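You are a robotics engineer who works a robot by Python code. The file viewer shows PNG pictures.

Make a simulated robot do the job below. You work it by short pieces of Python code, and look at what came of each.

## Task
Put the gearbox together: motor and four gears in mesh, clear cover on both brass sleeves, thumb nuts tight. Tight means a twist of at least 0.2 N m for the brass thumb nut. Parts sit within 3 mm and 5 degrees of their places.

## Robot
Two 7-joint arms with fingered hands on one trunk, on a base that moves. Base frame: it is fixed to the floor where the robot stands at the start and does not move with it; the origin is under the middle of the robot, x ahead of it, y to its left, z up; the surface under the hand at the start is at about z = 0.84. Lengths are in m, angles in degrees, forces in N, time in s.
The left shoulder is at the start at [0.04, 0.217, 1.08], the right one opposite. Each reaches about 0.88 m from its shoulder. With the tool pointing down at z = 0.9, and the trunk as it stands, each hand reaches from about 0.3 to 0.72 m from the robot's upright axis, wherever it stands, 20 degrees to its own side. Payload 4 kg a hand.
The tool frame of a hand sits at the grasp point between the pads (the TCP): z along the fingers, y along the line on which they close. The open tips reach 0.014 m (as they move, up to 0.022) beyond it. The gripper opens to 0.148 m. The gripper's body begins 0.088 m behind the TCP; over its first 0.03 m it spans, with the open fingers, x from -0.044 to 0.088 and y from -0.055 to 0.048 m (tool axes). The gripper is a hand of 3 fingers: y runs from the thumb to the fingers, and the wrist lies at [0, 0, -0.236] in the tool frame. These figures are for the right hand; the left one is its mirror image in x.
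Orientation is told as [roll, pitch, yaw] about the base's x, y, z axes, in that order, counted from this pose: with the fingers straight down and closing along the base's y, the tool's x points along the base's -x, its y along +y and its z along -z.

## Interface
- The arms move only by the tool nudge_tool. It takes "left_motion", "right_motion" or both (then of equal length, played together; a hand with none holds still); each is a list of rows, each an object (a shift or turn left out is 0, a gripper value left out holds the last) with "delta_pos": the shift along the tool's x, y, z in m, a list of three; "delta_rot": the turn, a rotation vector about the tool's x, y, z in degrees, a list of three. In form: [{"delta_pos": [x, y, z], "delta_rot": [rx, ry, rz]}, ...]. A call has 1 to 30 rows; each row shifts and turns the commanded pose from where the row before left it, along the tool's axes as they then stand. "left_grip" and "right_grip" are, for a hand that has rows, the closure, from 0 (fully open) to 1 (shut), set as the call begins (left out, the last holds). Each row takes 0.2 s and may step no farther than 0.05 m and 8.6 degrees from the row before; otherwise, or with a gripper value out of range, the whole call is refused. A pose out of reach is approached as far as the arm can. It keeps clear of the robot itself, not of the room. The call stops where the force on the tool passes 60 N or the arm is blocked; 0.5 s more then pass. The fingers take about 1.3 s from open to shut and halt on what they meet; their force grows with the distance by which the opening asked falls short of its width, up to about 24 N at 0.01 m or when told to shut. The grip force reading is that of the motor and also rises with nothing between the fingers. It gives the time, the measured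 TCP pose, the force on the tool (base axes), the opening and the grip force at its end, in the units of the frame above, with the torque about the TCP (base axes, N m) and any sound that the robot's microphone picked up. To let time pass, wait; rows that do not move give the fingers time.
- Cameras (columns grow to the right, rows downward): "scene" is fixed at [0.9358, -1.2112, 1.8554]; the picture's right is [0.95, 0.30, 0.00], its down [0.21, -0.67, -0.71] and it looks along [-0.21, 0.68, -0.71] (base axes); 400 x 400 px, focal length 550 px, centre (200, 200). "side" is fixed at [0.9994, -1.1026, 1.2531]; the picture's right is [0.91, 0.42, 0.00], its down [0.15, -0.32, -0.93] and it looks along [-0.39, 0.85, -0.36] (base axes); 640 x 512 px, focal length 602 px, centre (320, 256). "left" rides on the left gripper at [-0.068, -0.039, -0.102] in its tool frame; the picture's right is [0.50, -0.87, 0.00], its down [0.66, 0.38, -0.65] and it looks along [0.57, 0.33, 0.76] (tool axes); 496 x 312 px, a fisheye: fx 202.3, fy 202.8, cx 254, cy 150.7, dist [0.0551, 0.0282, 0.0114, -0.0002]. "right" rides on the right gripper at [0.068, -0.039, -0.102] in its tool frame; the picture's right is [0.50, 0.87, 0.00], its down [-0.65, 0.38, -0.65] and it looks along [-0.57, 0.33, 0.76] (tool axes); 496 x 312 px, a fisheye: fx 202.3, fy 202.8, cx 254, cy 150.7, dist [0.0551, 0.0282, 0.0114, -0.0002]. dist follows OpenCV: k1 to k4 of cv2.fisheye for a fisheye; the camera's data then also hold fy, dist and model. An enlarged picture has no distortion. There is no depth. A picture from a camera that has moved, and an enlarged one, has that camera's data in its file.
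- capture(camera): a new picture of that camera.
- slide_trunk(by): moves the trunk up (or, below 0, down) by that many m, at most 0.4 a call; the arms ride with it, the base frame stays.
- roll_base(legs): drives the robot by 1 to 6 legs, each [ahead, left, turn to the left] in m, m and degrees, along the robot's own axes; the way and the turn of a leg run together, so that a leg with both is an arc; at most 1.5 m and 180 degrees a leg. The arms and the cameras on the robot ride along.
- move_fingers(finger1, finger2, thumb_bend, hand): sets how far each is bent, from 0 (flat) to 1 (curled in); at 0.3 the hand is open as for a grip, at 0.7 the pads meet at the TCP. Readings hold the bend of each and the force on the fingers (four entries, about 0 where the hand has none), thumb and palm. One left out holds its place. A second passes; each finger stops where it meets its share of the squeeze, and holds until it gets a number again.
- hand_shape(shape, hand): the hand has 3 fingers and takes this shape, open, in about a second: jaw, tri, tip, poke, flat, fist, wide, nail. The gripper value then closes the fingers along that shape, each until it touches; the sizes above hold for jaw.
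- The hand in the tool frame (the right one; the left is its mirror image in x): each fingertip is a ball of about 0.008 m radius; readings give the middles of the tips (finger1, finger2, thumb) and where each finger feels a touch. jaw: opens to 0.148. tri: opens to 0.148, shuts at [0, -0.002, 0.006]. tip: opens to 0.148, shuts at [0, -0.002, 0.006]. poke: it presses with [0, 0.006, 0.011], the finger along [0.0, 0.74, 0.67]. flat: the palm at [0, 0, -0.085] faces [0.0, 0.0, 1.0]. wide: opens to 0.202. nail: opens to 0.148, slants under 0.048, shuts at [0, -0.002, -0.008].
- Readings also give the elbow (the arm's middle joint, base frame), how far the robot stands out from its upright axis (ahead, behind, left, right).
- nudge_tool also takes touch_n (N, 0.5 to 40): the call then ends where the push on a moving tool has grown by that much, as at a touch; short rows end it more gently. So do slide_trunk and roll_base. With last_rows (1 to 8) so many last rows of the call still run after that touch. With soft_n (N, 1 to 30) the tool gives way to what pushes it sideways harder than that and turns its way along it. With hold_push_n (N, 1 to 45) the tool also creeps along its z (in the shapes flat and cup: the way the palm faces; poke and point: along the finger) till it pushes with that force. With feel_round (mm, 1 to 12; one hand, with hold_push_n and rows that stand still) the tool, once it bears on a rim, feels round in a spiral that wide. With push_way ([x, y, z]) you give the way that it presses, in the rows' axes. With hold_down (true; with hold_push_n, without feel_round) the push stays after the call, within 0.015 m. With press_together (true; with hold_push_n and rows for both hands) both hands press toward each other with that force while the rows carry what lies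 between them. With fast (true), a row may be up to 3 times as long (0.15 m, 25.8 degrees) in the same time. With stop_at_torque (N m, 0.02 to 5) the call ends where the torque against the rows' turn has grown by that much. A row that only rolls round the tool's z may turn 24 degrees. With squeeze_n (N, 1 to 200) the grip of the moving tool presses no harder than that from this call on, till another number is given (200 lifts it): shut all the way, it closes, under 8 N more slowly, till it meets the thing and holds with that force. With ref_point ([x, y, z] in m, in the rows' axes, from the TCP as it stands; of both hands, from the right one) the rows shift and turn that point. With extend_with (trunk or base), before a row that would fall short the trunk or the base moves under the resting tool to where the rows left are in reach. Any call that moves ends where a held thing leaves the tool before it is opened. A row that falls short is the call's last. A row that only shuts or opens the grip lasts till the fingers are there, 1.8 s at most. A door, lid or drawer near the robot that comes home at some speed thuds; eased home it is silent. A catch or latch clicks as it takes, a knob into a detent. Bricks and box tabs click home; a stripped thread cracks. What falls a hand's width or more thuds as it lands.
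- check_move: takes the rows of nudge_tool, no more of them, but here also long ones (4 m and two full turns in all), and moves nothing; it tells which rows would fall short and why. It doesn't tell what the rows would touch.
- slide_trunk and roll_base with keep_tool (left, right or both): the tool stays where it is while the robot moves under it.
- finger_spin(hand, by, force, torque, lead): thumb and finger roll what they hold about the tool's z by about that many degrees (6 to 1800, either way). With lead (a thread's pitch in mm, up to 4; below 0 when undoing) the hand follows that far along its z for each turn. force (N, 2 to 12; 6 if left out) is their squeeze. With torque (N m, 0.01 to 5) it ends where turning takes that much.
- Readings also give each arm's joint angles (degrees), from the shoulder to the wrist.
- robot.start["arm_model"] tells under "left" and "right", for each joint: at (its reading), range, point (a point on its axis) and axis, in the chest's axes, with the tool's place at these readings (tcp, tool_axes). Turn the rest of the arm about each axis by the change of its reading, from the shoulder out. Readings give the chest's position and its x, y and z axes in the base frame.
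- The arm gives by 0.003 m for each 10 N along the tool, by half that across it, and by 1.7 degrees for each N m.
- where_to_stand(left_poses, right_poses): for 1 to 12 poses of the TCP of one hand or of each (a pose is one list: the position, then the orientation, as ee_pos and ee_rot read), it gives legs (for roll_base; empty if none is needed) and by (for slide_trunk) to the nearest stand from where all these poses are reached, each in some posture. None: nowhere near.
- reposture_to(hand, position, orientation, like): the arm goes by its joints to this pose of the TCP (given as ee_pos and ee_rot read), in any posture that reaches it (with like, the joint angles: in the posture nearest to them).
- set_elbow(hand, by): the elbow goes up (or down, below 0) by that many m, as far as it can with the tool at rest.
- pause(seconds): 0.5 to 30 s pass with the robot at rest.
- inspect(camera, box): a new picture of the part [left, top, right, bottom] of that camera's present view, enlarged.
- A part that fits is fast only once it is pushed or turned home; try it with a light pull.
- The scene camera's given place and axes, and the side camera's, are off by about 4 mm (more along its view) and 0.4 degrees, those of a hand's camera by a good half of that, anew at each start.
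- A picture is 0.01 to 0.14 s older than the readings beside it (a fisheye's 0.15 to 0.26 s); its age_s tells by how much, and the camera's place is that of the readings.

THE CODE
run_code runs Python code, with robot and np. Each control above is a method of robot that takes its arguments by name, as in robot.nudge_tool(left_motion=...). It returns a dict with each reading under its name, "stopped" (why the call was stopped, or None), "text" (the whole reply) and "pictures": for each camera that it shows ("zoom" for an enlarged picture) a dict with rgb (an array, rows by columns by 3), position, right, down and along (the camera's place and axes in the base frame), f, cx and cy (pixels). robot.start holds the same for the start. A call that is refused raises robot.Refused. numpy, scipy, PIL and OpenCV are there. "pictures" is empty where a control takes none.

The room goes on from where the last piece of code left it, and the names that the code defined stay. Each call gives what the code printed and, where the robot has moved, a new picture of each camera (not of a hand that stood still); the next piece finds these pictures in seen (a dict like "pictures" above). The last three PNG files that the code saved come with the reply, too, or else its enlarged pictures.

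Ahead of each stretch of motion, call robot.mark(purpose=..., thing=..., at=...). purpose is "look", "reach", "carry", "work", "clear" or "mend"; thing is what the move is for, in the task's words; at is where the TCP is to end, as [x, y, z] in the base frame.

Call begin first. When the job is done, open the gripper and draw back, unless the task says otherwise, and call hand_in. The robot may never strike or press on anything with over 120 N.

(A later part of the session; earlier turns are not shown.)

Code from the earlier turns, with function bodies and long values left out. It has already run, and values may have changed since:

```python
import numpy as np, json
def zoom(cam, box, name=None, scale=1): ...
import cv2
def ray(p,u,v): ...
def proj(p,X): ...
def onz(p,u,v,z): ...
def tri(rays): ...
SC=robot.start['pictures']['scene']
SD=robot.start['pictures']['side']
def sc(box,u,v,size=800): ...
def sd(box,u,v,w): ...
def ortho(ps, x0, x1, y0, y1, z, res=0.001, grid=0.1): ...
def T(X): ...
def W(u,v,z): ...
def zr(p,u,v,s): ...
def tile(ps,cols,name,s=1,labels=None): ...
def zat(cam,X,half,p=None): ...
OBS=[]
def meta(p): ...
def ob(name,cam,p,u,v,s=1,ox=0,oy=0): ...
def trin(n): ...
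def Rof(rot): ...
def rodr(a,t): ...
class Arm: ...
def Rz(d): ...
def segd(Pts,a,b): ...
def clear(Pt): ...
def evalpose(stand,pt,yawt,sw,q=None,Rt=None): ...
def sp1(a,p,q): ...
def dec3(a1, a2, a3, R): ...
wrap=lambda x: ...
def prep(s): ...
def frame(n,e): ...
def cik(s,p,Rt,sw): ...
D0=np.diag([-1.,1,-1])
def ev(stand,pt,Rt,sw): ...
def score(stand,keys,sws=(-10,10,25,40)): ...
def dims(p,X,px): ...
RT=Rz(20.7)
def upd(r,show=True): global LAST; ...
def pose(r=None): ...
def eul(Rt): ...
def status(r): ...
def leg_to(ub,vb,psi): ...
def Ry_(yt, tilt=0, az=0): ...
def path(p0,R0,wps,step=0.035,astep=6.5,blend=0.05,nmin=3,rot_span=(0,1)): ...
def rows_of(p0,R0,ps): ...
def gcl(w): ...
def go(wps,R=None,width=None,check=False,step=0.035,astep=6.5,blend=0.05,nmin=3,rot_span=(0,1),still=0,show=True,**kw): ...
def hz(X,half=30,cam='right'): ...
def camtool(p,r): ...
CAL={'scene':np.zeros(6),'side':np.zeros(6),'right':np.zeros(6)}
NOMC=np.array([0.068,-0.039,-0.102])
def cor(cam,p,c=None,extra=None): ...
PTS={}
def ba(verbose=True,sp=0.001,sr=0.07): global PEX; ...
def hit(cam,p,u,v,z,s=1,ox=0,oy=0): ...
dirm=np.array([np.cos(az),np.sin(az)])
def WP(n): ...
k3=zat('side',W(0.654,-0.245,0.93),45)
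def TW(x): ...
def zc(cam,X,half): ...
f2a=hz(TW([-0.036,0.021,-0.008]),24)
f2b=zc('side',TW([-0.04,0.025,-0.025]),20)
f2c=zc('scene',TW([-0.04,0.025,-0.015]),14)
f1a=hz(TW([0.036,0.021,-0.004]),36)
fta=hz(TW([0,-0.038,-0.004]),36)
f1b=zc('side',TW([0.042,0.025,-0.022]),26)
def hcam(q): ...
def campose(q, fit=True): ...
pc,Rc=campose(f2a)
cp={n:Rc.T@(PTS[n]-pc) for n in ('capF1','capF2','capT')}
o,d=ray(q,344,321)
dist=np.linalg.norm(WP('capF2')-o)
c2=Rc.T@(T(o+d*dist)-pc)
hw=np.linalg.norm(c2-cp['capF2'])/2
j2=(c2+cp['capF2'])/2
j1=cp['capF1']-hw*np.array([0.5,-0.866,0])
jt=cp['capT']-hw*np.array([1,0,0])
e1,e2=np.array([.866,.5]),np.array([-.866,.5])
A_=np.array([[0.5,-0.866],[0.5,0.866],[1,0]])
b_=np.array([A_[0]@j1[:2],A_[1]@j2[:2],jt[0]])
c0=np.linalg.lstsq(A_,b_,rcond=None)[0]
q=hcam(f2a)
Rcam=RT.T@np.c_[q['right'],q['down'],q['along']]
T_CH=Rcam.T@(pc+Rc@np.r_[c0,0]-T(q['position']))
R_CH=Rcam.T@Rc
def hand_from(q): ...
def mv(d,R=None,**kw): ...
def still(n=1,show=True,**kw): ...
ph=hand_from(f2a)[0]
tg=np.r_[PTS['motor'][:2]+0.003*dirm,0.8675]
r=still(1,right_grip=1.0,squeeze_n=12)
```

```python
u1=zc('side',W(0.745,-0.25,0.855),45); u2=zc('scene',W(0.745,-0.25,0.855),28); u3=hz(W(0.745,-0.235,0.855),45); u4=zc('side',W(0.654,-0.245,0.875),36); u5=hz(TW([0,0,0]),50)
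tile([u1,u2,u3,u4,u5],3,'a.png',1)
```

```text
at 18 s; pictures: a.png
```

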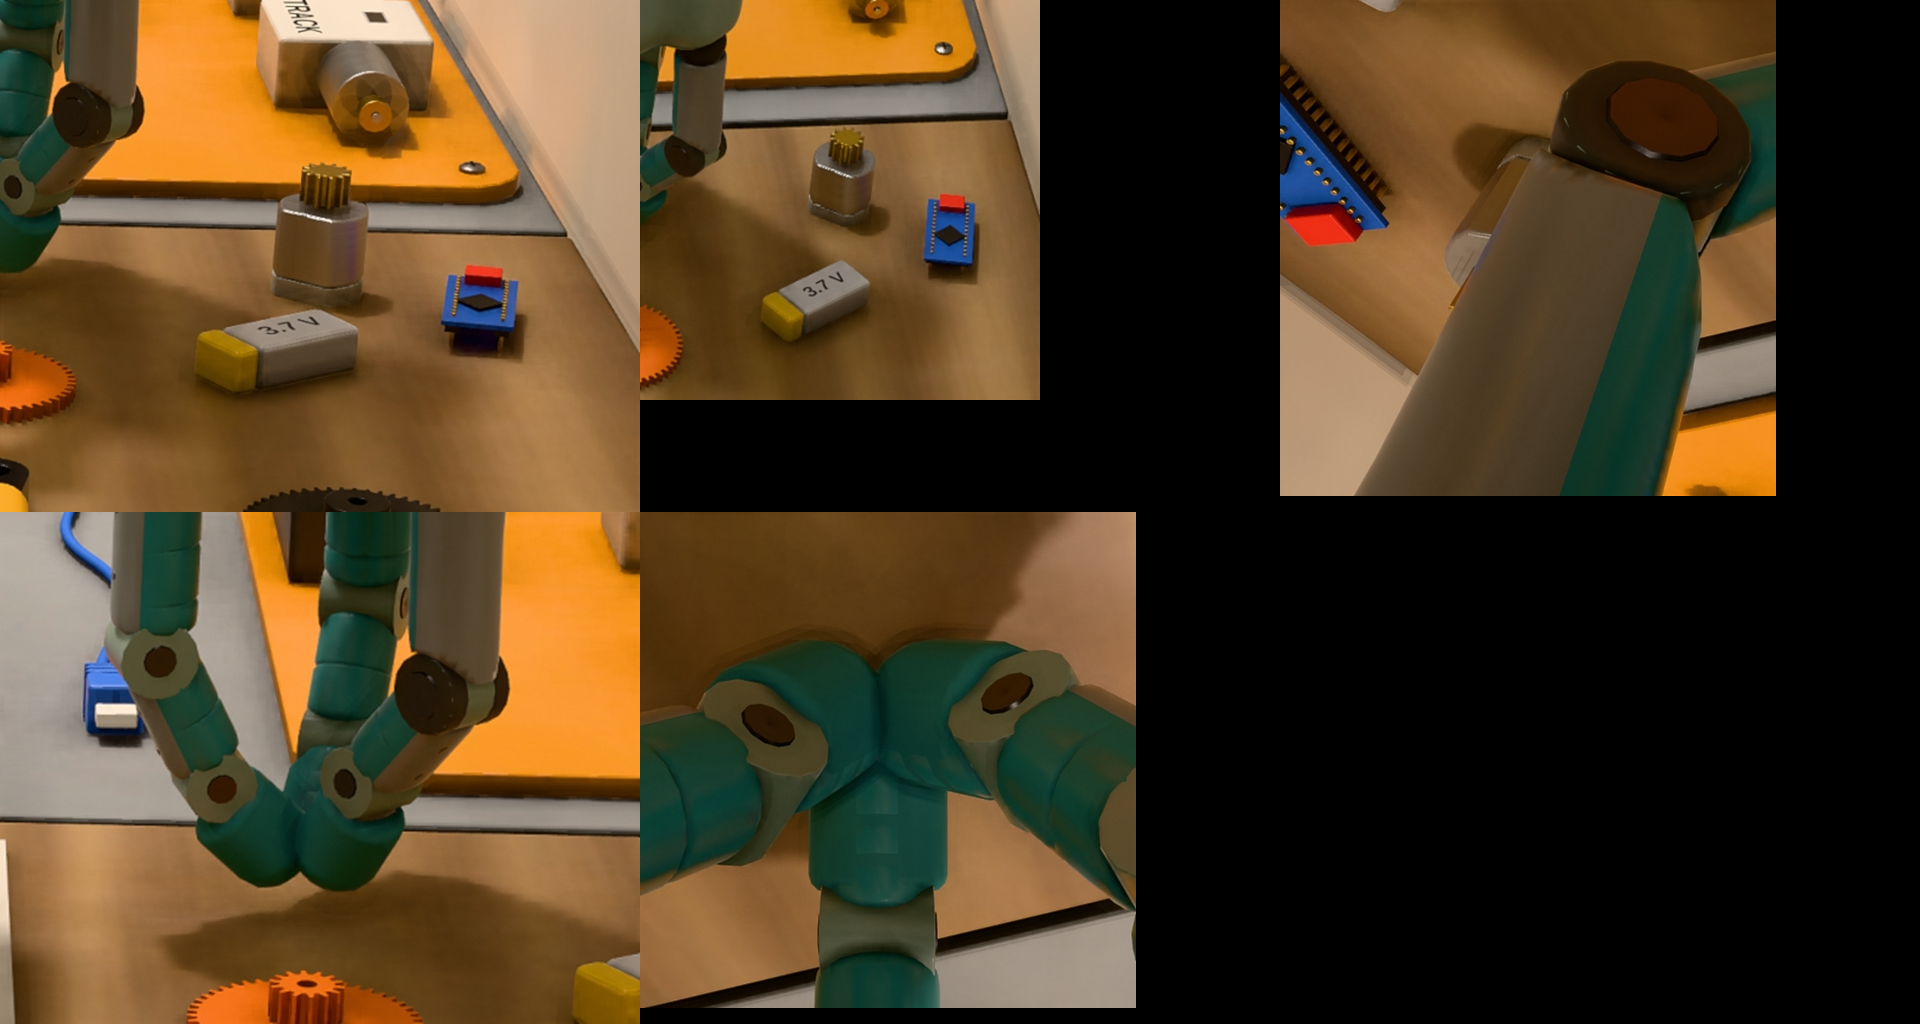

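```python
ph,Rh=hand_from(f2a)
def circ(q,cam,Xt,rad,im,col=(255,0,0)):
    c=hcam(q) if cam=='right' else cor(cam,q); X=W(*Xt); uv=proj(c,X); d=(X-c['position'])@c['along']
    cv2.circle(im,tuple(int(round(x*16)) for x in uv),int(rad*c['f']/d*16),col,1,cv2.LINE_AA,4); cv2.circle(im,tuple(int(round(x)) for x in uv),1,col,-1)
ims=[]
for q,cam in ((f1b,'side'),(k3,'side'),(f1a,'right'),(fta,'right')):
    im=q['rgb'].copy()
    for t in [[0.0284, 0.0162, 0.006], [-0.0292, 0.0157, 0.0059], [0.0002, -0.0331, 0.0055]]: circ(q,cam,ph+Rh@np.array(t),0.008,im)
    ims.append(im)
tile(ims,2,'a.png',1)
w1=zc('side',W(0.752,-0.215,0.86),20); w2=zc('scene',W(0.752,-0.215,0.86),12)
tile([w1,w2],2,'b.png',1.3)
```

```text
at 18 s; pictures: a.png, b.png
```

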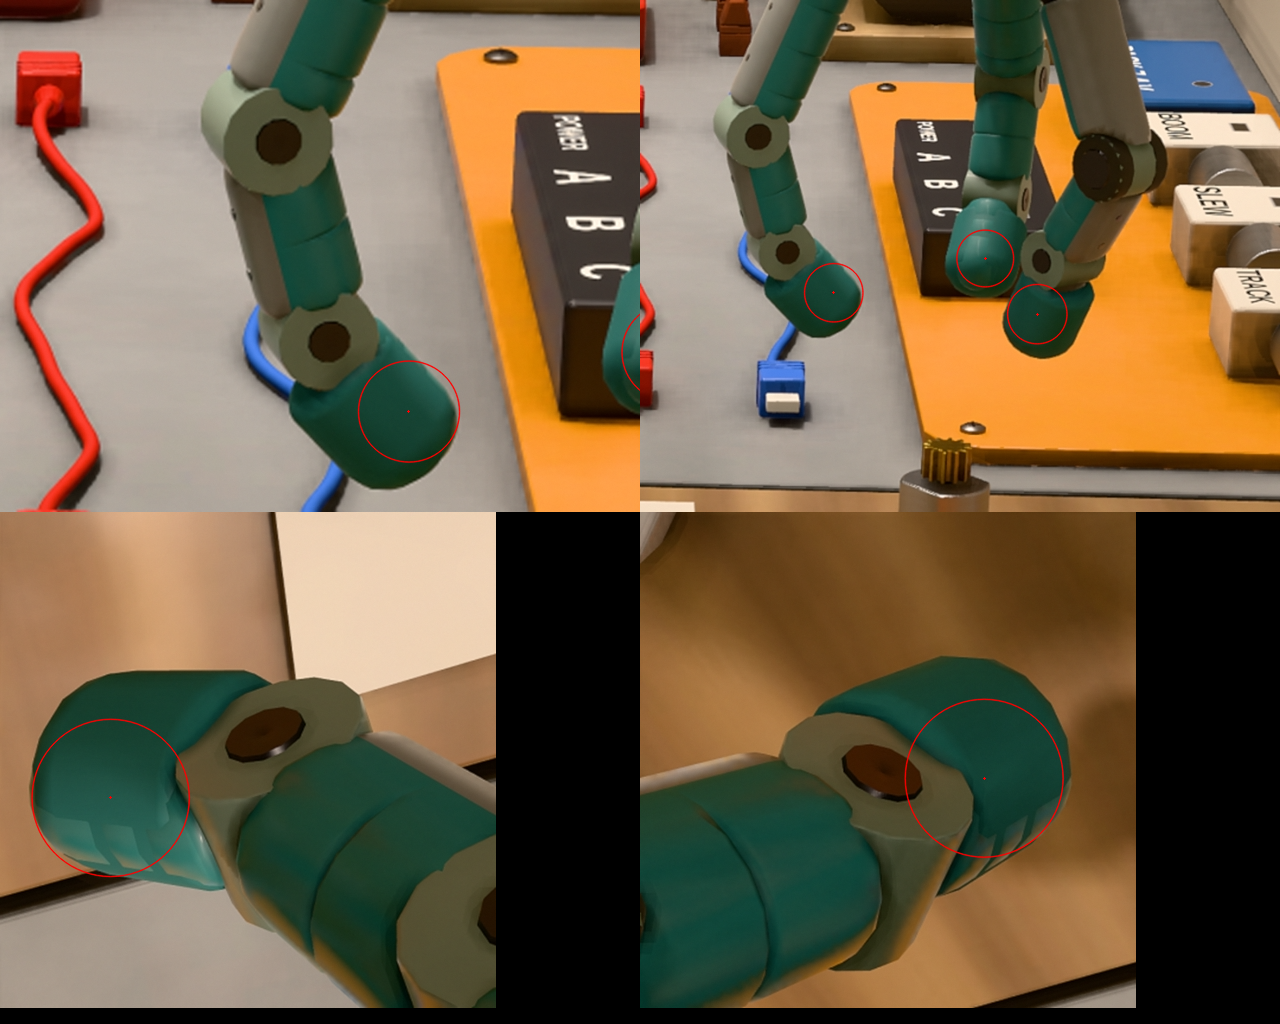

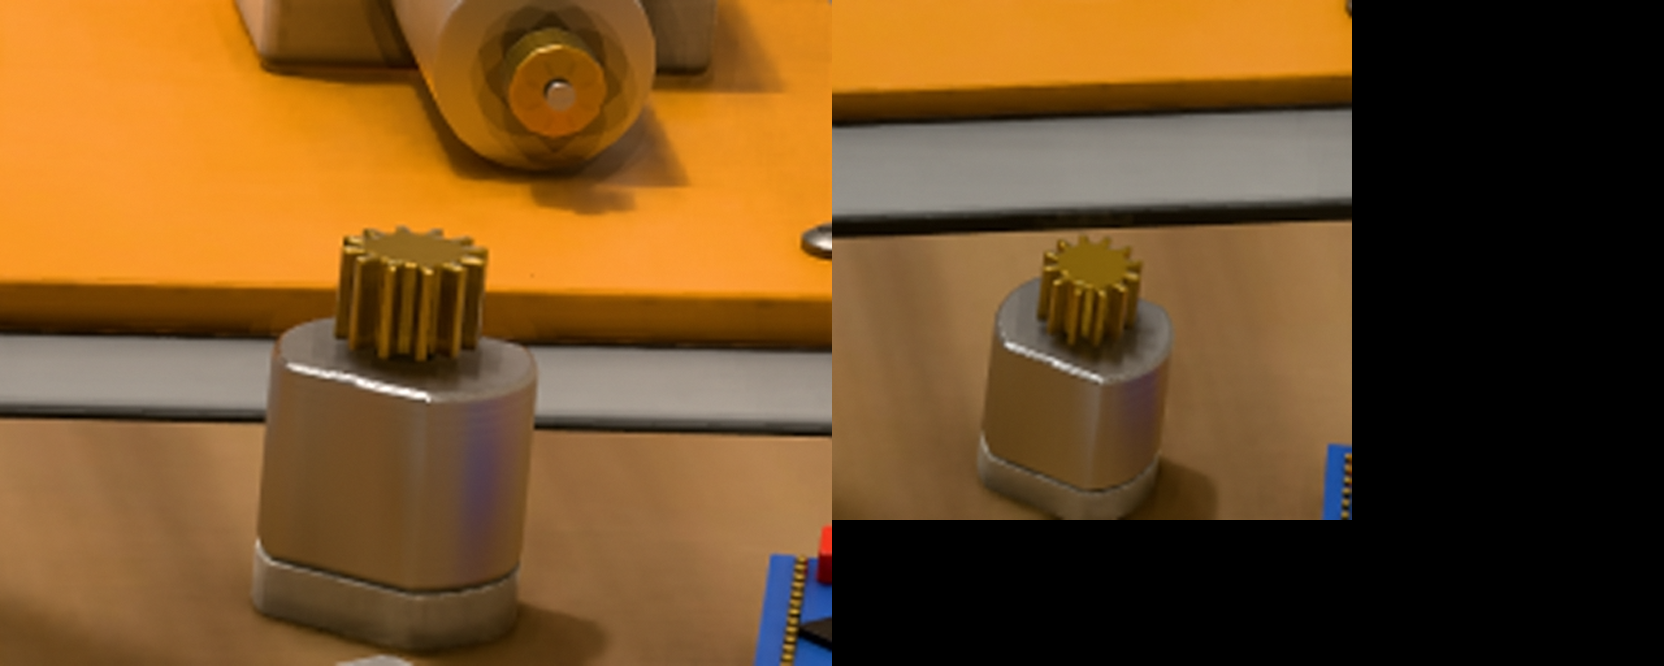

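```python
M2=hit('side',w1,415,247,0.8757,1.3); M2b=hit('scene',w2,1092,262,0.8757,1.3,832,0); print(M2,M2b)
e1=hit('scene',w2,1003,342,0.8657,1.3,832,0); e2=hit('scene',w2,1103,382,0.8657,1.3,832,0); print(np.degrees(np.arctan2(*(e2-e1)[1::-1])),np.linalg.norm(e2-e1))
for vb in (-0.34,-0.30,-0.26):
    for sw in (20,30,40):
        r_=ev((0.03,vb,48.1,1.271),(M2[0],M2[1],0.88),Rz(45)@D0,sw); print(vb,sw,None if r_ is None else (np.round(r_[0]),np.round(r_[2],3)))
lz=zoom('left',[260,0,400,140],'a.png',2)
```

```text
[ 0.747  -0.2351  0.8757] [ 0.7471 -0.2351  0.8757]
-37.64520531232233 0.0156025030088165
-0.34 20 (array([  81.,   48., -108.,   56., -103.,   79.,   78.]), array([0.037, 0.132]))
-0.34 30 (array([  86.,   46., -121.,   56.,  -92.,   72.,   79.]), array([0.05 , 0.132]))
-0.34 40 (array([  91.,   43., -133.,   56.,  -80.,   66.,   78.]), array([0.059, 0.132]))
-0.3 20 (array([  81.,   54., -107.,   62., -105.,   78.,   79.]), array([0.041, 0.131]))
-0.3 30 (array([  87.,   52., -122.,   62.,  -94.,   71.,   80.]), array([0.055, 0.13 ]))
-0.3 40 (array([  93.,   49., -135.,   62.,  -82.,   64.,   79.]), array([0.066, 0.129]))
-0.26 20 (array([  80.,   59., -107.,   66., -106.,   77.,   78.]), array([0.042, 0.133]))
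-0.26 30 (array([  89.,   57., -123.,   66.,  -95.,   70.,   79.]), array([0.057, 0.131]))
-0.26 40 (array([  95.,   54., -137.,   66.,  -83.,   63.,   79.]), array([0.069, 0.129]))
at 18 s; pictures: a.png
```

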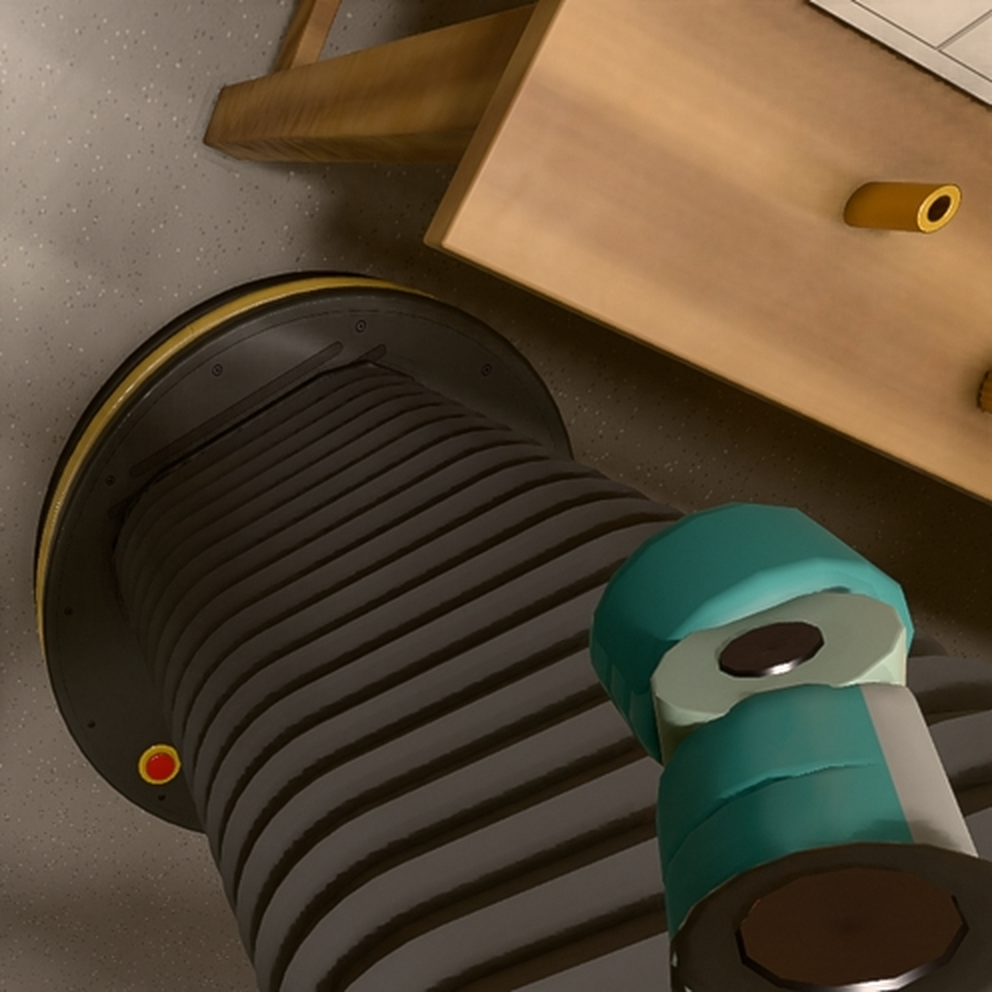

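```python
legp=[T(onz(lz,u/2,v/2,0)) for u,v in ((203,142),(220,88),(238,160))]; print(legp, T(onz(lz,442/2,245/2,0.84)))
gap=min(np.hypot(p[0]-0.03,p[1]+0.35) for p in legp)-0.276; print('gap',gap)
assert gap>0.03
robot.mark(purpose='mend',thing='motor',at=W(0.747,-0.235,0.882).tolist())
r=go([(0.66,-0.245,0.93),(0.705,-0.245,0.945)],Ry_(50),width=0.04,step=0.025,right_grip=gcl(0.04)) if False else go([(0.66,-0.245,0.93),(0.70,-0.245,0.95)],Ry_(50),width=0.06,step=0.025)
lg=leg_to(0.026,-0.35,48.1); lg[2]=0.0; print(lg)
r=upd(robot.roll_base(legs=[lg],keep_tool='right'))
x,y,hd=r['robot x, y, heading']; print(T([x,y,0]),hd-20.7)
r=upd(robot.hand_shape(shape='nail',hand='right'))
```

```text
[array([ 0.3436, -0.2059,  0.    ]), array([ 0.3844, -0.2038,  0.    ]), array([ 0.3422, -0.2455,  0.    ])] [ 0.2968 -0.1782  0.84  ]
gap 0.053247232253878896
t 19.8 stopped None | p [ 0.7007 -0.2438  0.9522] rpy [ 0.1 -0.2 50.3] w 0.0601 grip 0.0
  F [0.6 0.1 0.4] M [-0.04  0.   -0.03] q [  97.9   40.  -124.8   65.6  -92.9   77.6   85.7] sw 29 elbow [ 0.571 -0.477  1.294] clr [0.094 0.149] chest z 1.271
  tips [[0.0335, 0.0188, 0.0063], [-0.0316, 0.0194, 0.0065], [-0.0001, -0.0386, 0.0063]] ff [0.1, 0.0, 0.0, 0.0, 0.0, 0.0] bend [0.54, 0.54, 0.54]
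  extra {"right joints allow a turn about the tool's z of": [80.0, -250.0]}
  err mm [0.65 1.2  2.2 ] deg [ 0.22 -0.05  0.3 ]
[0.06515221255817724, 0.05901694310516968, 0.0]
t 22.7 stopped None | p [ 0.7011 -0.2425  0.9527] rpy [ 0.1  0.  50.4] w 0.0601 grip 0.2
  F [-0.1  0.6 -0.3] M [ 0.04 -0.01  0.02] q [ 102.4   53.3 -127.6   80.   -98.1   75.6   88. ] sw 27 elbow [ 0.581 -0.478  1.302] clr [0.103 0.144] chest z 1.2717
  tips [[0.0335, 0.0188, 0.0063], [-0.0316, 0.0194, 0.0065], [-0.0001, -0.0386, 0.0063]] ff [0.1, 0.0, 0.0, 0.1, 0.0, 0.1] bend [0.54, 0.54, 0.54]
[ 0.028  -0.3504  0.    ] 48.0
t 23.6 stopped None | p [ 0.7011 -0.2429  0.9529] rpy [ 0.1 -0.1 50.3] w 0.1428 grip 0.1
  F [-0.1  0.3  0.2] M [-0.02  0.01 -0.01] q [ 102.4   53.4 -127.7   80.   -98.2   75.6   88. ] sw 27 elbow [ 0.581 -0.478  1.302] clr [0.102 0.144] chest z 1.2717
  tips [[0.0707, 0.0409, 0.0071], [-0.07, 0.0404, 0.007], [0.0002, -0.0811, 0.0075]] ff [0.0, 0.1, 0.0, 0.1, 0.0, 0.0] bend [0.3, 0.31, 0.32]
at 24 s; pictures: scene, right, left, side
```

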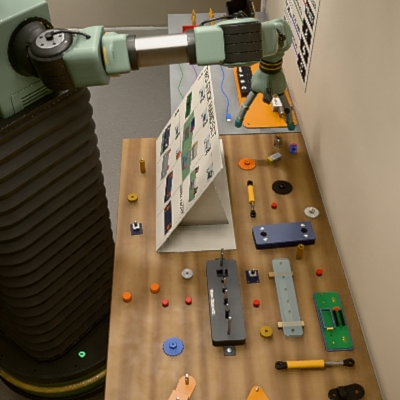

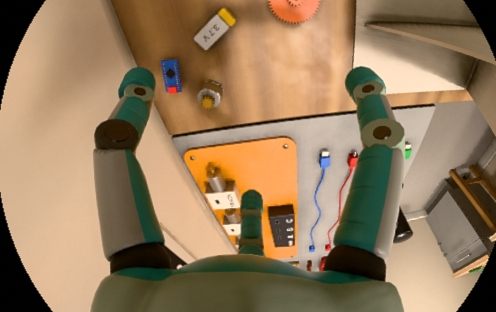

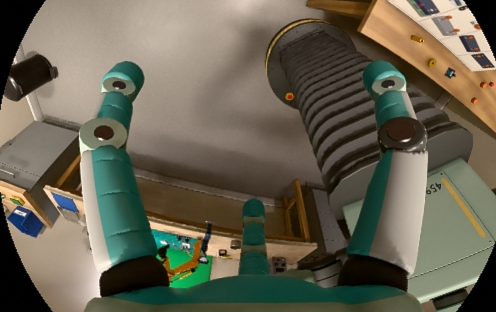

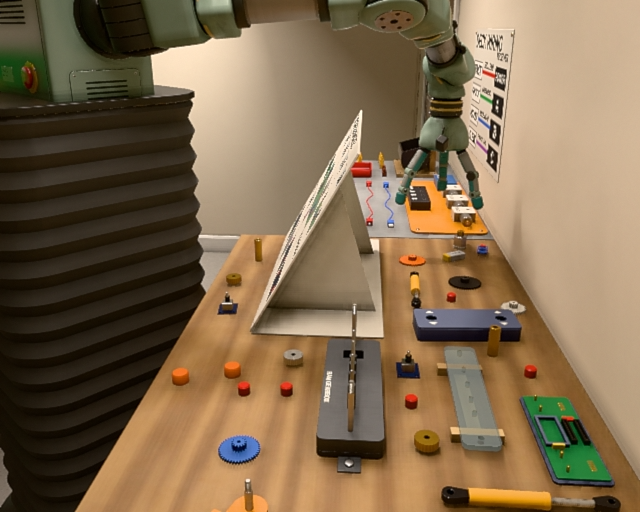

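```python
v1=hz(W(*M2),22); v2=hz(WP('scrR'),22); v3=hz(WP('scrL'),22); v4=hz(WP('sock'),22)
tile([v1,v2,v3,v4],2,'a.png',1)
r=go([(0.747,-0.235,0.912)],Ry_(52.4),width=0.027,step=0.012,still=1)
print(r['text'][r['text'].find('right_ee_pos'):])
x1=hz(W(*M2),30); x2=zc('side',W(0.747,-0.235,0.905),40); x3=zc('scene',W(0.747,-0.235,0.90),22); x4=hz(TW([0,0,-0.005]),70)
tile([x1,x2,x3,x4],2,'b.png',1.2)
```

```text
t 26.0 stopped None | p [ 0.7471 -0.2329  0.9098] rpy [ 0.1  0.  52.2] w 0.028 grip 0.0
  F [-0.8 -0.1  0.3] M [0.   0.   0.01] q [  91.1   47.7 -121.3   60.5  -94.3   75.3   73.7] sw 28 elbow [ 0.58  -0.435  1.263] clr [0.071 0.13 ] chest z 1.272
  tips [[0.0183, 0.0109, -0.0085], [-0.0175, 0.0113, -0.0079], [0.0002, -0.0219, -0.0082]] ff [0.0, 0.0, 0.0, 0.0, 0.0, 0.0] bend [0.68, 0.68, 0.56]
  extra {"right joints allow a turn about the tool's z of": [100.0, -240.0]}
  err mm [ 0.1   2.08 -2.2 ] deg [ 0.06  0.08 -0.2 ]
right_ee_pos: [0.7812, 0.0462, 0.9098]
right_ee_rot: [0.1, 0.0, 72.9]
right_contact_force: [-0.7, -0.4, 0.3]
right_moment: [0.0, 0.0, 0.01]
right_width: 0.028
right_finger_force: 0.0
right_shape: nail
right_bend: [0.68, 0.68, 0.56]
right_finger forces: [0.0, 0.0, 0.0, 0.0, 0.0, 0.0]
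right_fingertips: [[0.0183, 0.0109, -0.0085], [-0.0175, 0.0113, -0.0079], [0.0002, -0.0219, -0.0082]]
right_joint angles: [91.1, 47.7, -121.3, 60.5, -94.3, 75.3, 73.7]
right_elbow: [0.6964, -0.202, 1.2633]
right joints allow a turn about the tool's z of: [100.0, -240.0]
trunk travel left (down, up): [-0.441, 0.064]
robot x, y, heading: [0.1502, -0.3179, 68.7]
stands out: [0.632, 0.276, 0.471, 0.546]
chest position: [0.1514, -0.3114, 1.272]
chest axes: [[0.3587, 0.9334, -0.0046], [-0.9335, 0.3587, 0.0009], [0.0025, 0.004, 1.0]]
at 26 s; pictures: scene, right, side, a.png, b.png
```

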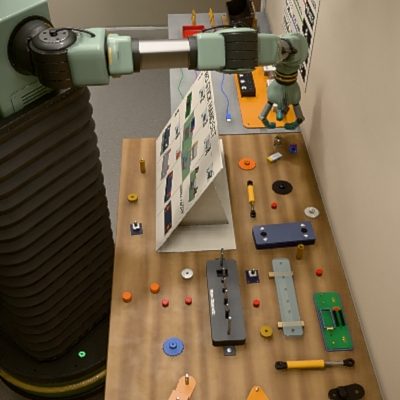

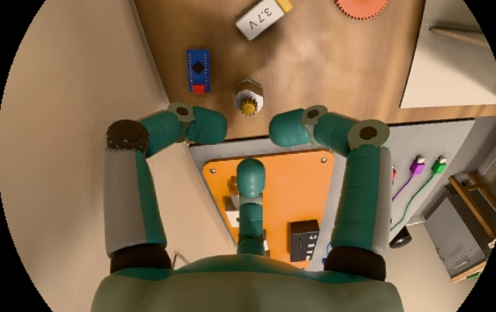

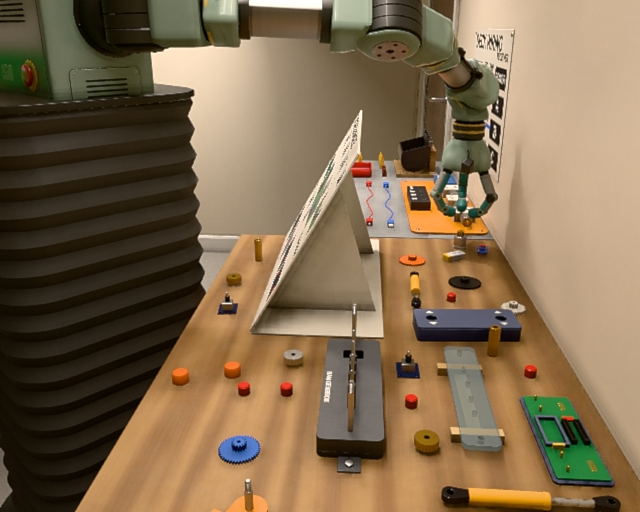

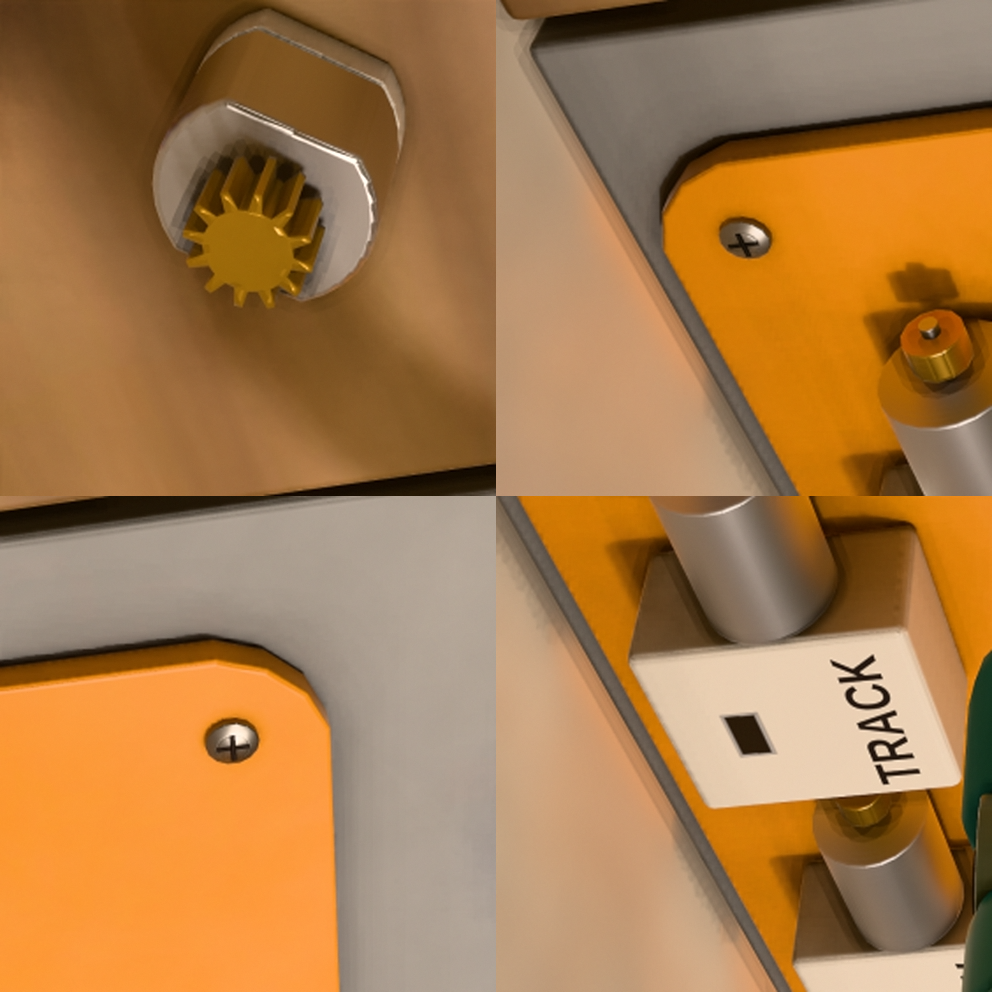

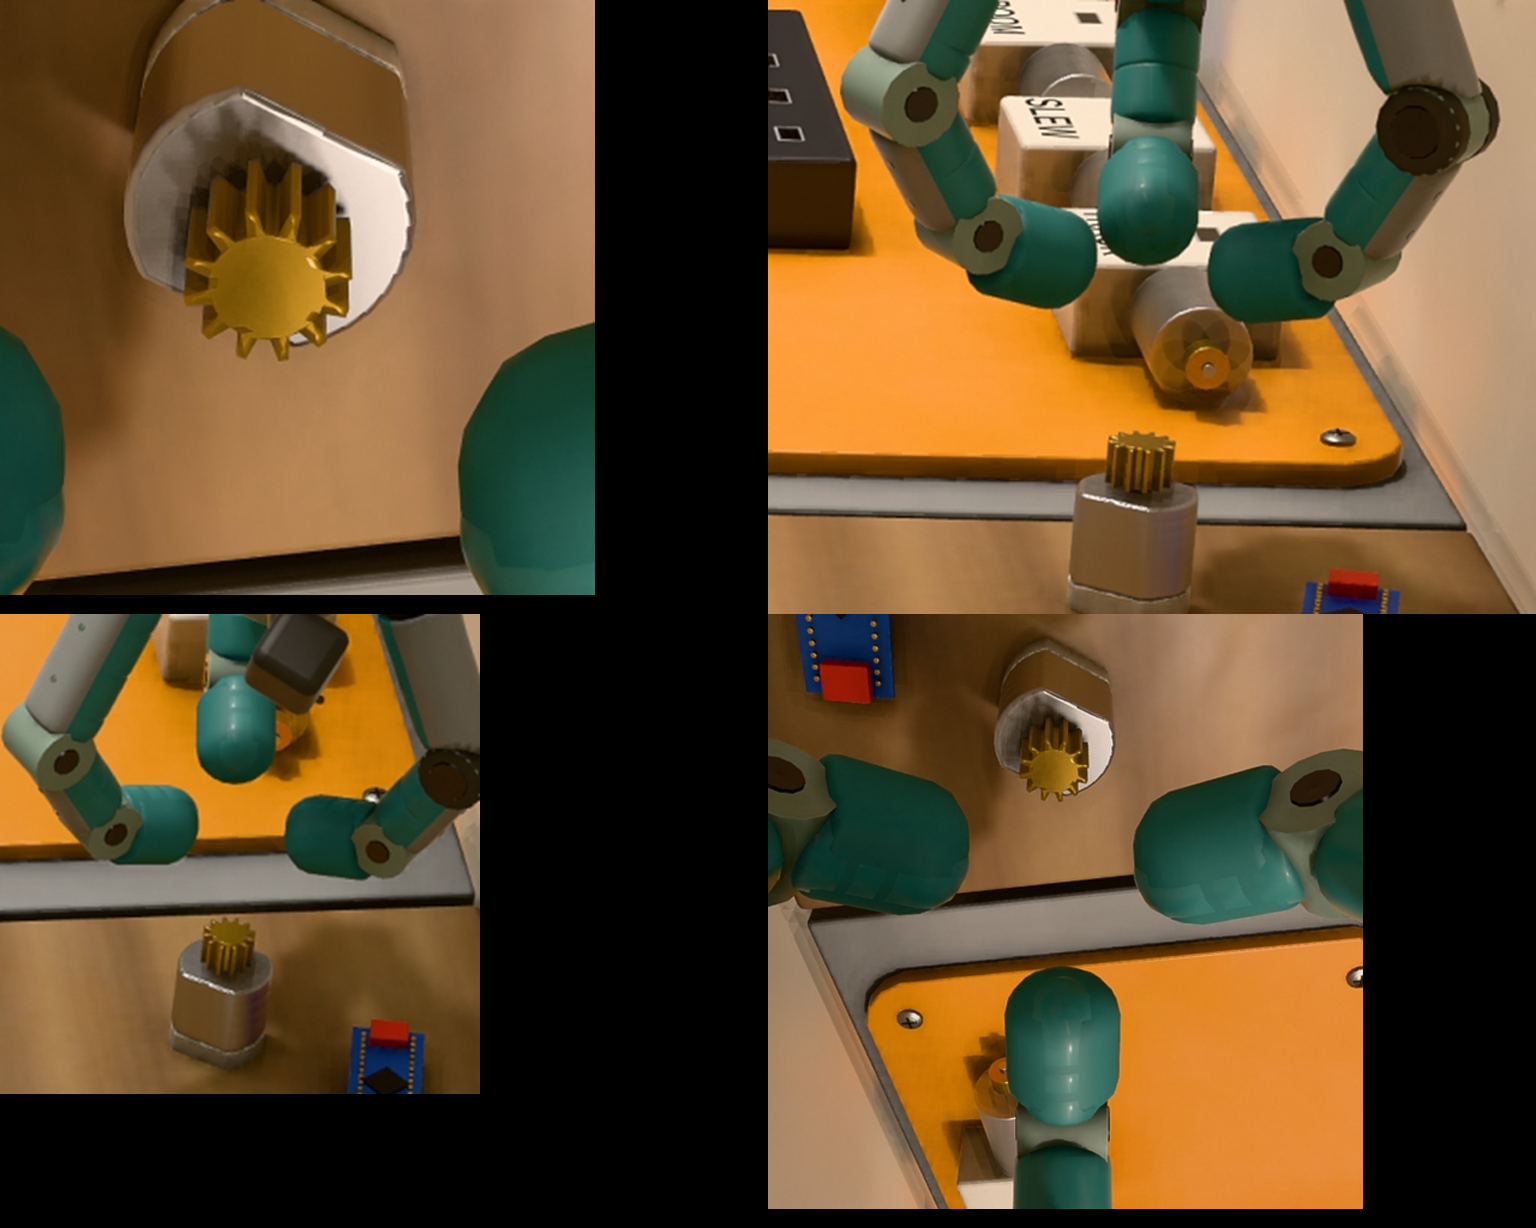

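```python
ob('motor2','side',w1,415,247,1.3); ob('motor2','scene',w2,1092,262,1.3,832,0)
ob('motor2','right',v1,249,250); ob('scrR','right',v2,745,241,1,496,0); ob('shtip','right',v2,928,324,1,496,0); ob('scrL','right',v3,232,743,1,0,496); ob('sock','right',v4,750,734,1,496,496)
ob('motor2','right',x1,268,286,1.2); ob('scrR','right',x4,909,1019,1.2,768,614)
ob('capF1b','side',x2,988,236,1.2,768,0); ob('capF1b','scene',x3,116,833,1.2,0,614); ob('capF1b','right',x4,1316,787,1.2,768,614)
ob('capTb','side',x2,1327,262,1.2,768,0); ob('capTb','scene',x3,378,851,1.2,0,614)
ba()
def recal_hand():
    global T_CH,R_CH
    pc,Rc=campose(f2a); cp={n:Rc.T@(PTS[n]-pc) for n in ('capF1','capF2','capT')}; hw=0.00866
    j2=cp['capF2']+hw*np.array([0.5,0.866,0]); j1=cp['capF1']-hw*np.array([0.5,-0.866,0]); jt=cp['capT']-hw*np.array([1,0,0])
    b_=np.array([A_[0]@j1[:2],A_[1]@j2[:2],jt[0]]); c0=np.linalg.lstsq(A_,b_,rcond=None)[0]
    q=hcam(f2a); Rcam=RT.T@np.c_[q['right'],q['down'],q['along']]
    T_CH=Rcam.T@(pc+Rc@np.r_[c0,0]-T(q['position'])); R_CH=Rcam.T@Rc; print('hand centre',c0)
recal_hand()
ph,Rh=hand_from(x1); print(ph,pose()[0],PTS['motor2'],Rh.T@(PTS['capF1b']-ph),Rh.T@(PTS['capTb']-ph))
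e1=hit('right',x1,243,90,PTS['motor2'][2]-0.01,1.2); e2=hit('right',x1,405,172,PTS['motor2'][2]-0.01,1.2); print(np.degrees(np.arctan2(*(e1-e2)[1::-1])),np.linalg.norm(e2-e1))
```

```text
cost 70.3
scene [ 0.78  0.78 -0.15] [-0.042  0.157  0.182]
side [2.23 0.   1.46] [ 0.028 -0.078 -0.038]
right [ 2.21  0.09 -0.64] [-0.219 -0.146 -0.105]
 pose [ 0.626 -0.318  1.104] [-0.31 -0.32 -0.56] [-0.01  0.   -0.04]
 pose [ 0.626 -0.315  1.027] [-0.33 -0.2   0.63] [ 0.01 -0.06 -0.04]
 pose [ 0.686 -0.32   1.054] [ 0.15 -0.52  0.38] [-0.05  0.   -0.02]
 pose [ 0.735 -0.312  1.014] [-0.17  1.23 -0.3 ] [0.07 0.04 0.11]
studF    [ 0.5433 -0.6845  0.9208] sc:0.09 si:0.04
s1       [ 0.5431 -0.7311  0.9095] sc:0.04 si:0.02
s2       [ 0.543  -0.7581  0.9093] sc:0.02 si:0.01
s3       [ 0.543  -0.7893  0.9095] sc:0.06 si:0.03
s4       [ 0.5429 -0.8226  0.9091] sc:0.04 si:0.02
studN    [ 0.5428 -0.8624  0.9208] sc:0.09 si:0.04
pFL      [ 0.5304 -0.6958  0.8613] sc:0.00 si:0.00
pFR      [ 0.5563 -0.6966  0.8617] sc:0.17 si:0.08
pNL      [ 0.5303 -0.7168  0.8614] sc:0.01 si:0.01
pNR      [ 0.5563 -0.7169  0.8613] sc:0.02 si:0.01
motor    [ 0.6548 -0.2454  0.8758] sc:0.31 si:0.21 ri:0.15 ri:0.07
boardB   [ 0.5849 -0.6213  0.8413] sc:0.07 si:0.03
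orange   [ 0.6475 -0.3161  0.8511] ri:0.24 sc:0.27 si:0.07 ri:0.19
scrR     [ 0.8068 -0.1406  0.8469] ri:0.18 sc:0.62 si:0.16 ri:0.16 ri:0.29 ri:0.23
sock     [ 0.7884 -0.0622  0.8703] ri:0.40 sc:0.09 si:0.20 ri:0.13 ri:0.33
shtip    [ 0.7791 -0.128   0.8579] ri:0.69 sc:0.87 si:0.06 ri:0.34 ri:0.44
scrL     [ 0.6718 -0.1402  0.8466] ri:0.23 sc:0.31 si:0.29 ri:0.88 ri:0.36 ri:0.22
black    [ 0.7302 -0.415   0.8509] sc:0.22 si:0.10
capF1    [ 0.6078 -0.2569  0.9335] si:0.17 sc:0.44 ri:0.16
capT     [ 0.6737 -0.2771  0.9382] si:0.03 sc:0.15 ri:0.03
capF2    [ 0.6775 -0.1982  0.9339] ri:0.16 si:0.25 sc:0.11
motor2   [ 0.7472 -0.2351  0.8759] si:0.14 sc:0.15 ri:0.22 ri:0.13
capF1b   [ 0.7097 -0.2554  0.9251] si:0.22 sc:0.35 ri:0.17
capTb    [ 0.7754 -0.2646  0.9236] si:0.13 sc:0.29
known [1.2 1.2 3.2 0.6 0.8 0.9 1.7 1.4 0.9 1.2]
hand centre [-0.002   0.0013]
[ 0.7459 -0.231   0.9113] [ 0.7471 -0.2329  0.9098] [ 0.7472 -0.2351  0.8759] [ 0.0414  0.0137 -0.0137] [ 0.0085 -0.0439 -0.0124]
-35.90016600109977 0.015005767051043988
at 26 s; pictures: none, as the robot has not moved
```

```python
LOG=[]
_go=go
def go(wps,R=None,**kw):
    p0=pose()[0]; r=_go(wps,R,**kw)
    if not kw.get('check'): LOG.append((np.array(wps[-1])-p0,pose()[0]-p0))
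    return r
d=np.r_[PTS['motor2'][:2],0]-np.r_[ph[:2],0]; d[2]=-0.021
r=mv(d,Ry_(54),width=0.020,step=0.008,still=1)
def look(X,hh=30,hs=30,hc=16,name='a.png',s=1.2):
    a=hz(W(*X),hh); b=zc('side',W(*X),hs); c=zc('scene',W(*X),hc)
    tile([a,b,c],3,name,s); return a,b,c
y1,y2,y3=look((0.7472,-0.2351,0.878),s=1)
print(campose(y1)[0],hand_from(y1)[0])
```

```text
t 27.5 stopped None | p [ 0.7508 -0.239   0.8899] rpy [-0.2  0.1 54. ] w 0.0197 grip 0.1
  F [ 0.4 -0.3  0.5] M [-0.01 -0.01  0.01] q [  88.1   47.3 -120.6   58.4  -93.7   73.1   71.3] sw 29 elbow [ 0.58  -0.431  1.251] clr [0.058 0.13 ] chest z 1.272
  tips [[0.0148, 0.0089, -0.0092], [-0.0146, 0.0086, -0.0079], [0.0002, -0.0177, -0.0084]] ff [0.0, 0.0, 0.1, 0.1, 0.0, 0.0] bend [0.7, 0.7, 0.58]
  extra {"right joints allow a turn about the tool's z of": [100.0, -240.0]}
  err mm [ 2.39 -2.    1.1 ] deg [-0.2 -0.1  0. ]
[ 0.7483 -0.238   0.8909] [ 0.7484 -0.2356  0.8909]
at 28 s; pictures: scene, right, side, a.png
```

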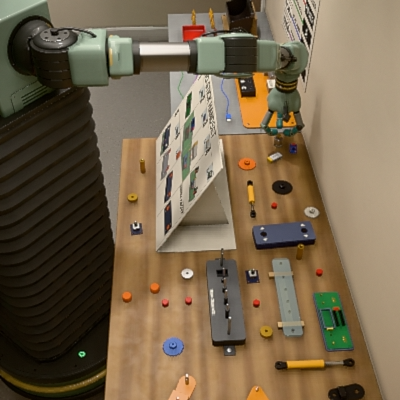

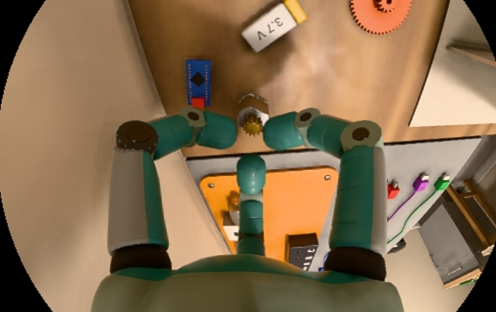

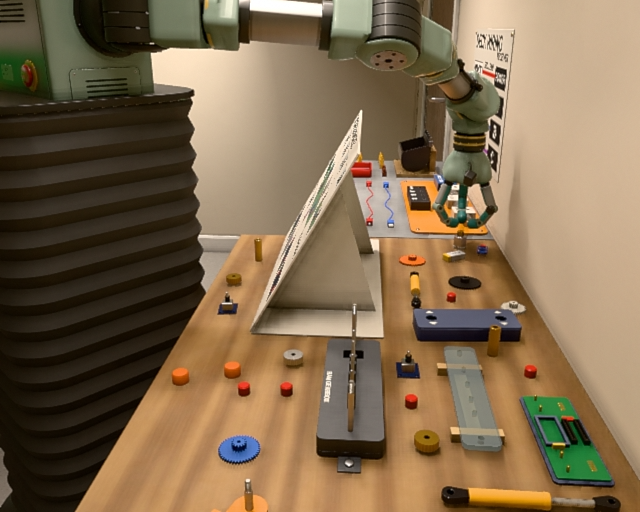

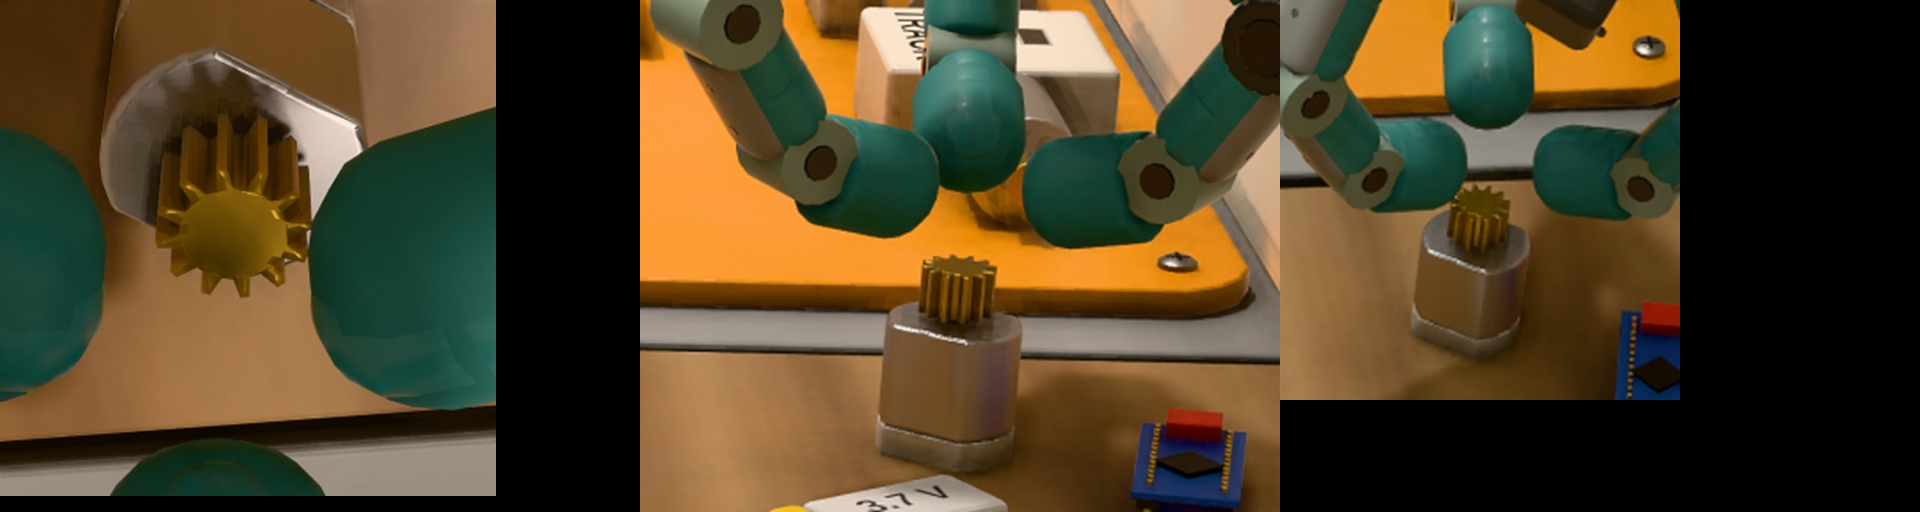

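```python
def hray(q,u,v,s=1,ox=0,oy=0):
    # ray in the hand's own frame
    Rc=np.c_[q['right'],q['down'],q['along']]; o,d=ray(q,(u-ox)/s,(v-oy)/s); dc=np.linalg.solve(Rc,d); dc/=np.linalg.norm(dc)
    return -R_CH.T@T_CH, R_CH.T@dc
def inhand(q,u,v,zt,s=1,ox=0,oy=0):
    o,d=hray(q,u,v,s,ox,oy); return o+d*(zt-o[2])/d[2]
x=inhand(y1,233,234,0.0148); Rh=hand_from(y1)[1]; d=Rh@x; print(x,d)
d[2]=0
r=go([pose()[0]+d*0.8+[0,0,-0.008],pose()[0]+d*0.8+[0,0,-0.030]],step=0.003,blend=0.003,touch_n=2.0)
print(r['text'][r['text'].find('right_ee_pos'):])
y1,y2,y3=look((0.7472,-0.2351,0.874),s=1)
print(campose(y1)[0],hand_from(y1)[0])
```

```text
[0.0002 0.0017 0.0148] [-0.0015  0.0008 -0.0148]
t 30.5 stopped stopped in row 12 (right hand): the force on the tool changed by as much as was asked; the commanded pose now lies on the row's line, as far along as the tool got | p [ 0.7473 -0.2374  0.8643] rpy [-0.2  0.1 54. ] w 0.0198 grip 0.1
  F [ 0.7 -0.2  0.9] M [-0.03  0.03 -0.02] q [  84.5   45.7 -119.5   55.4  -92.7   71.    70.8] sw 30 elbow [ 0.576 -0.423  1.233] clr [0.042 0.131] chest z 1.272
  tips [[0.0148, 0.0089, -0.0092], [-0.0146, 0.0086, -0.0079], [0.0002, -0.0177, -0.0084]] ff [0.6, 0.0, 0.1, 0.1, 0.1, 0.0] bend [0.7, 0.7, 0.58]
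  extra {'right_touch': [[0.0103, 0.0079, -0.0018], None, None], "right joints allow a turn about the tool's z of": [100.0, -240.0], 'stopped in row 12 (right hand)': "the force on the tool changed by as much as was asked; the commanded pose now lies on the row's line, as far along as the tool got"}
  err mm [-2.27  0.96  4.4 ] deg [0. 0. 0.]
right_ee_pos: [0.783, 0.0421, 0.8643]
right_ee_rot: [-0.2, 0.1, 74.7]
right_contact_force: [0.7, 0.1, 0.9]
right_moment: [-0.04, 0.02, -0.02]
right_width: 0.0198
right_finger_force: 0.1
right_shape: nail
right_bend: [0.7, 0.7, 0.58]
right_finger forces: [0.6, 0.0, 0.1, 0.1, 0.1, 0.0]
right_fingertips: [[0.0148, 0.0089, -0.0092], [-0.0146, 0.0086, -0.0079], [0.0002, -0.0177, -0.0084]]
right_touch: [[0.0103, 0.0079, -0.0018], -, -]
right_joint angles: [84.5, 45.7, -119.5, 55.4, -92.7, 71.0, 70.8]
right_elbow: [0.6885, -0.1921, 1.2332]
right joints allow a turn about the tool's z of: [100.0, -240.0]
trunk travel left (down, up): [-0.444, 0.062]
robot x, y, heading: [0.1502, -0.3179, 68.7]
stands out: [0.627, 0.276, 0.471, 0.539]
chest position: [0.1515, -0.3112, 1.272]
chest axes: [[0.3587, 0.9334, -0.0048], [-0.9335, 0.3587, 0.0009], [0.0026, 0.0041, 1.0]]
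stopped in row 12 (right hand): the force on the tool changed by as much as was asked; the commanded pose now lies on the row's line, as far along as the tool got
[ 0.7482 -0.2372  0.8648] [ 0.7483 -0.2349  0.8648]
at 30 s; pictures: scene, right, side, a.png
```

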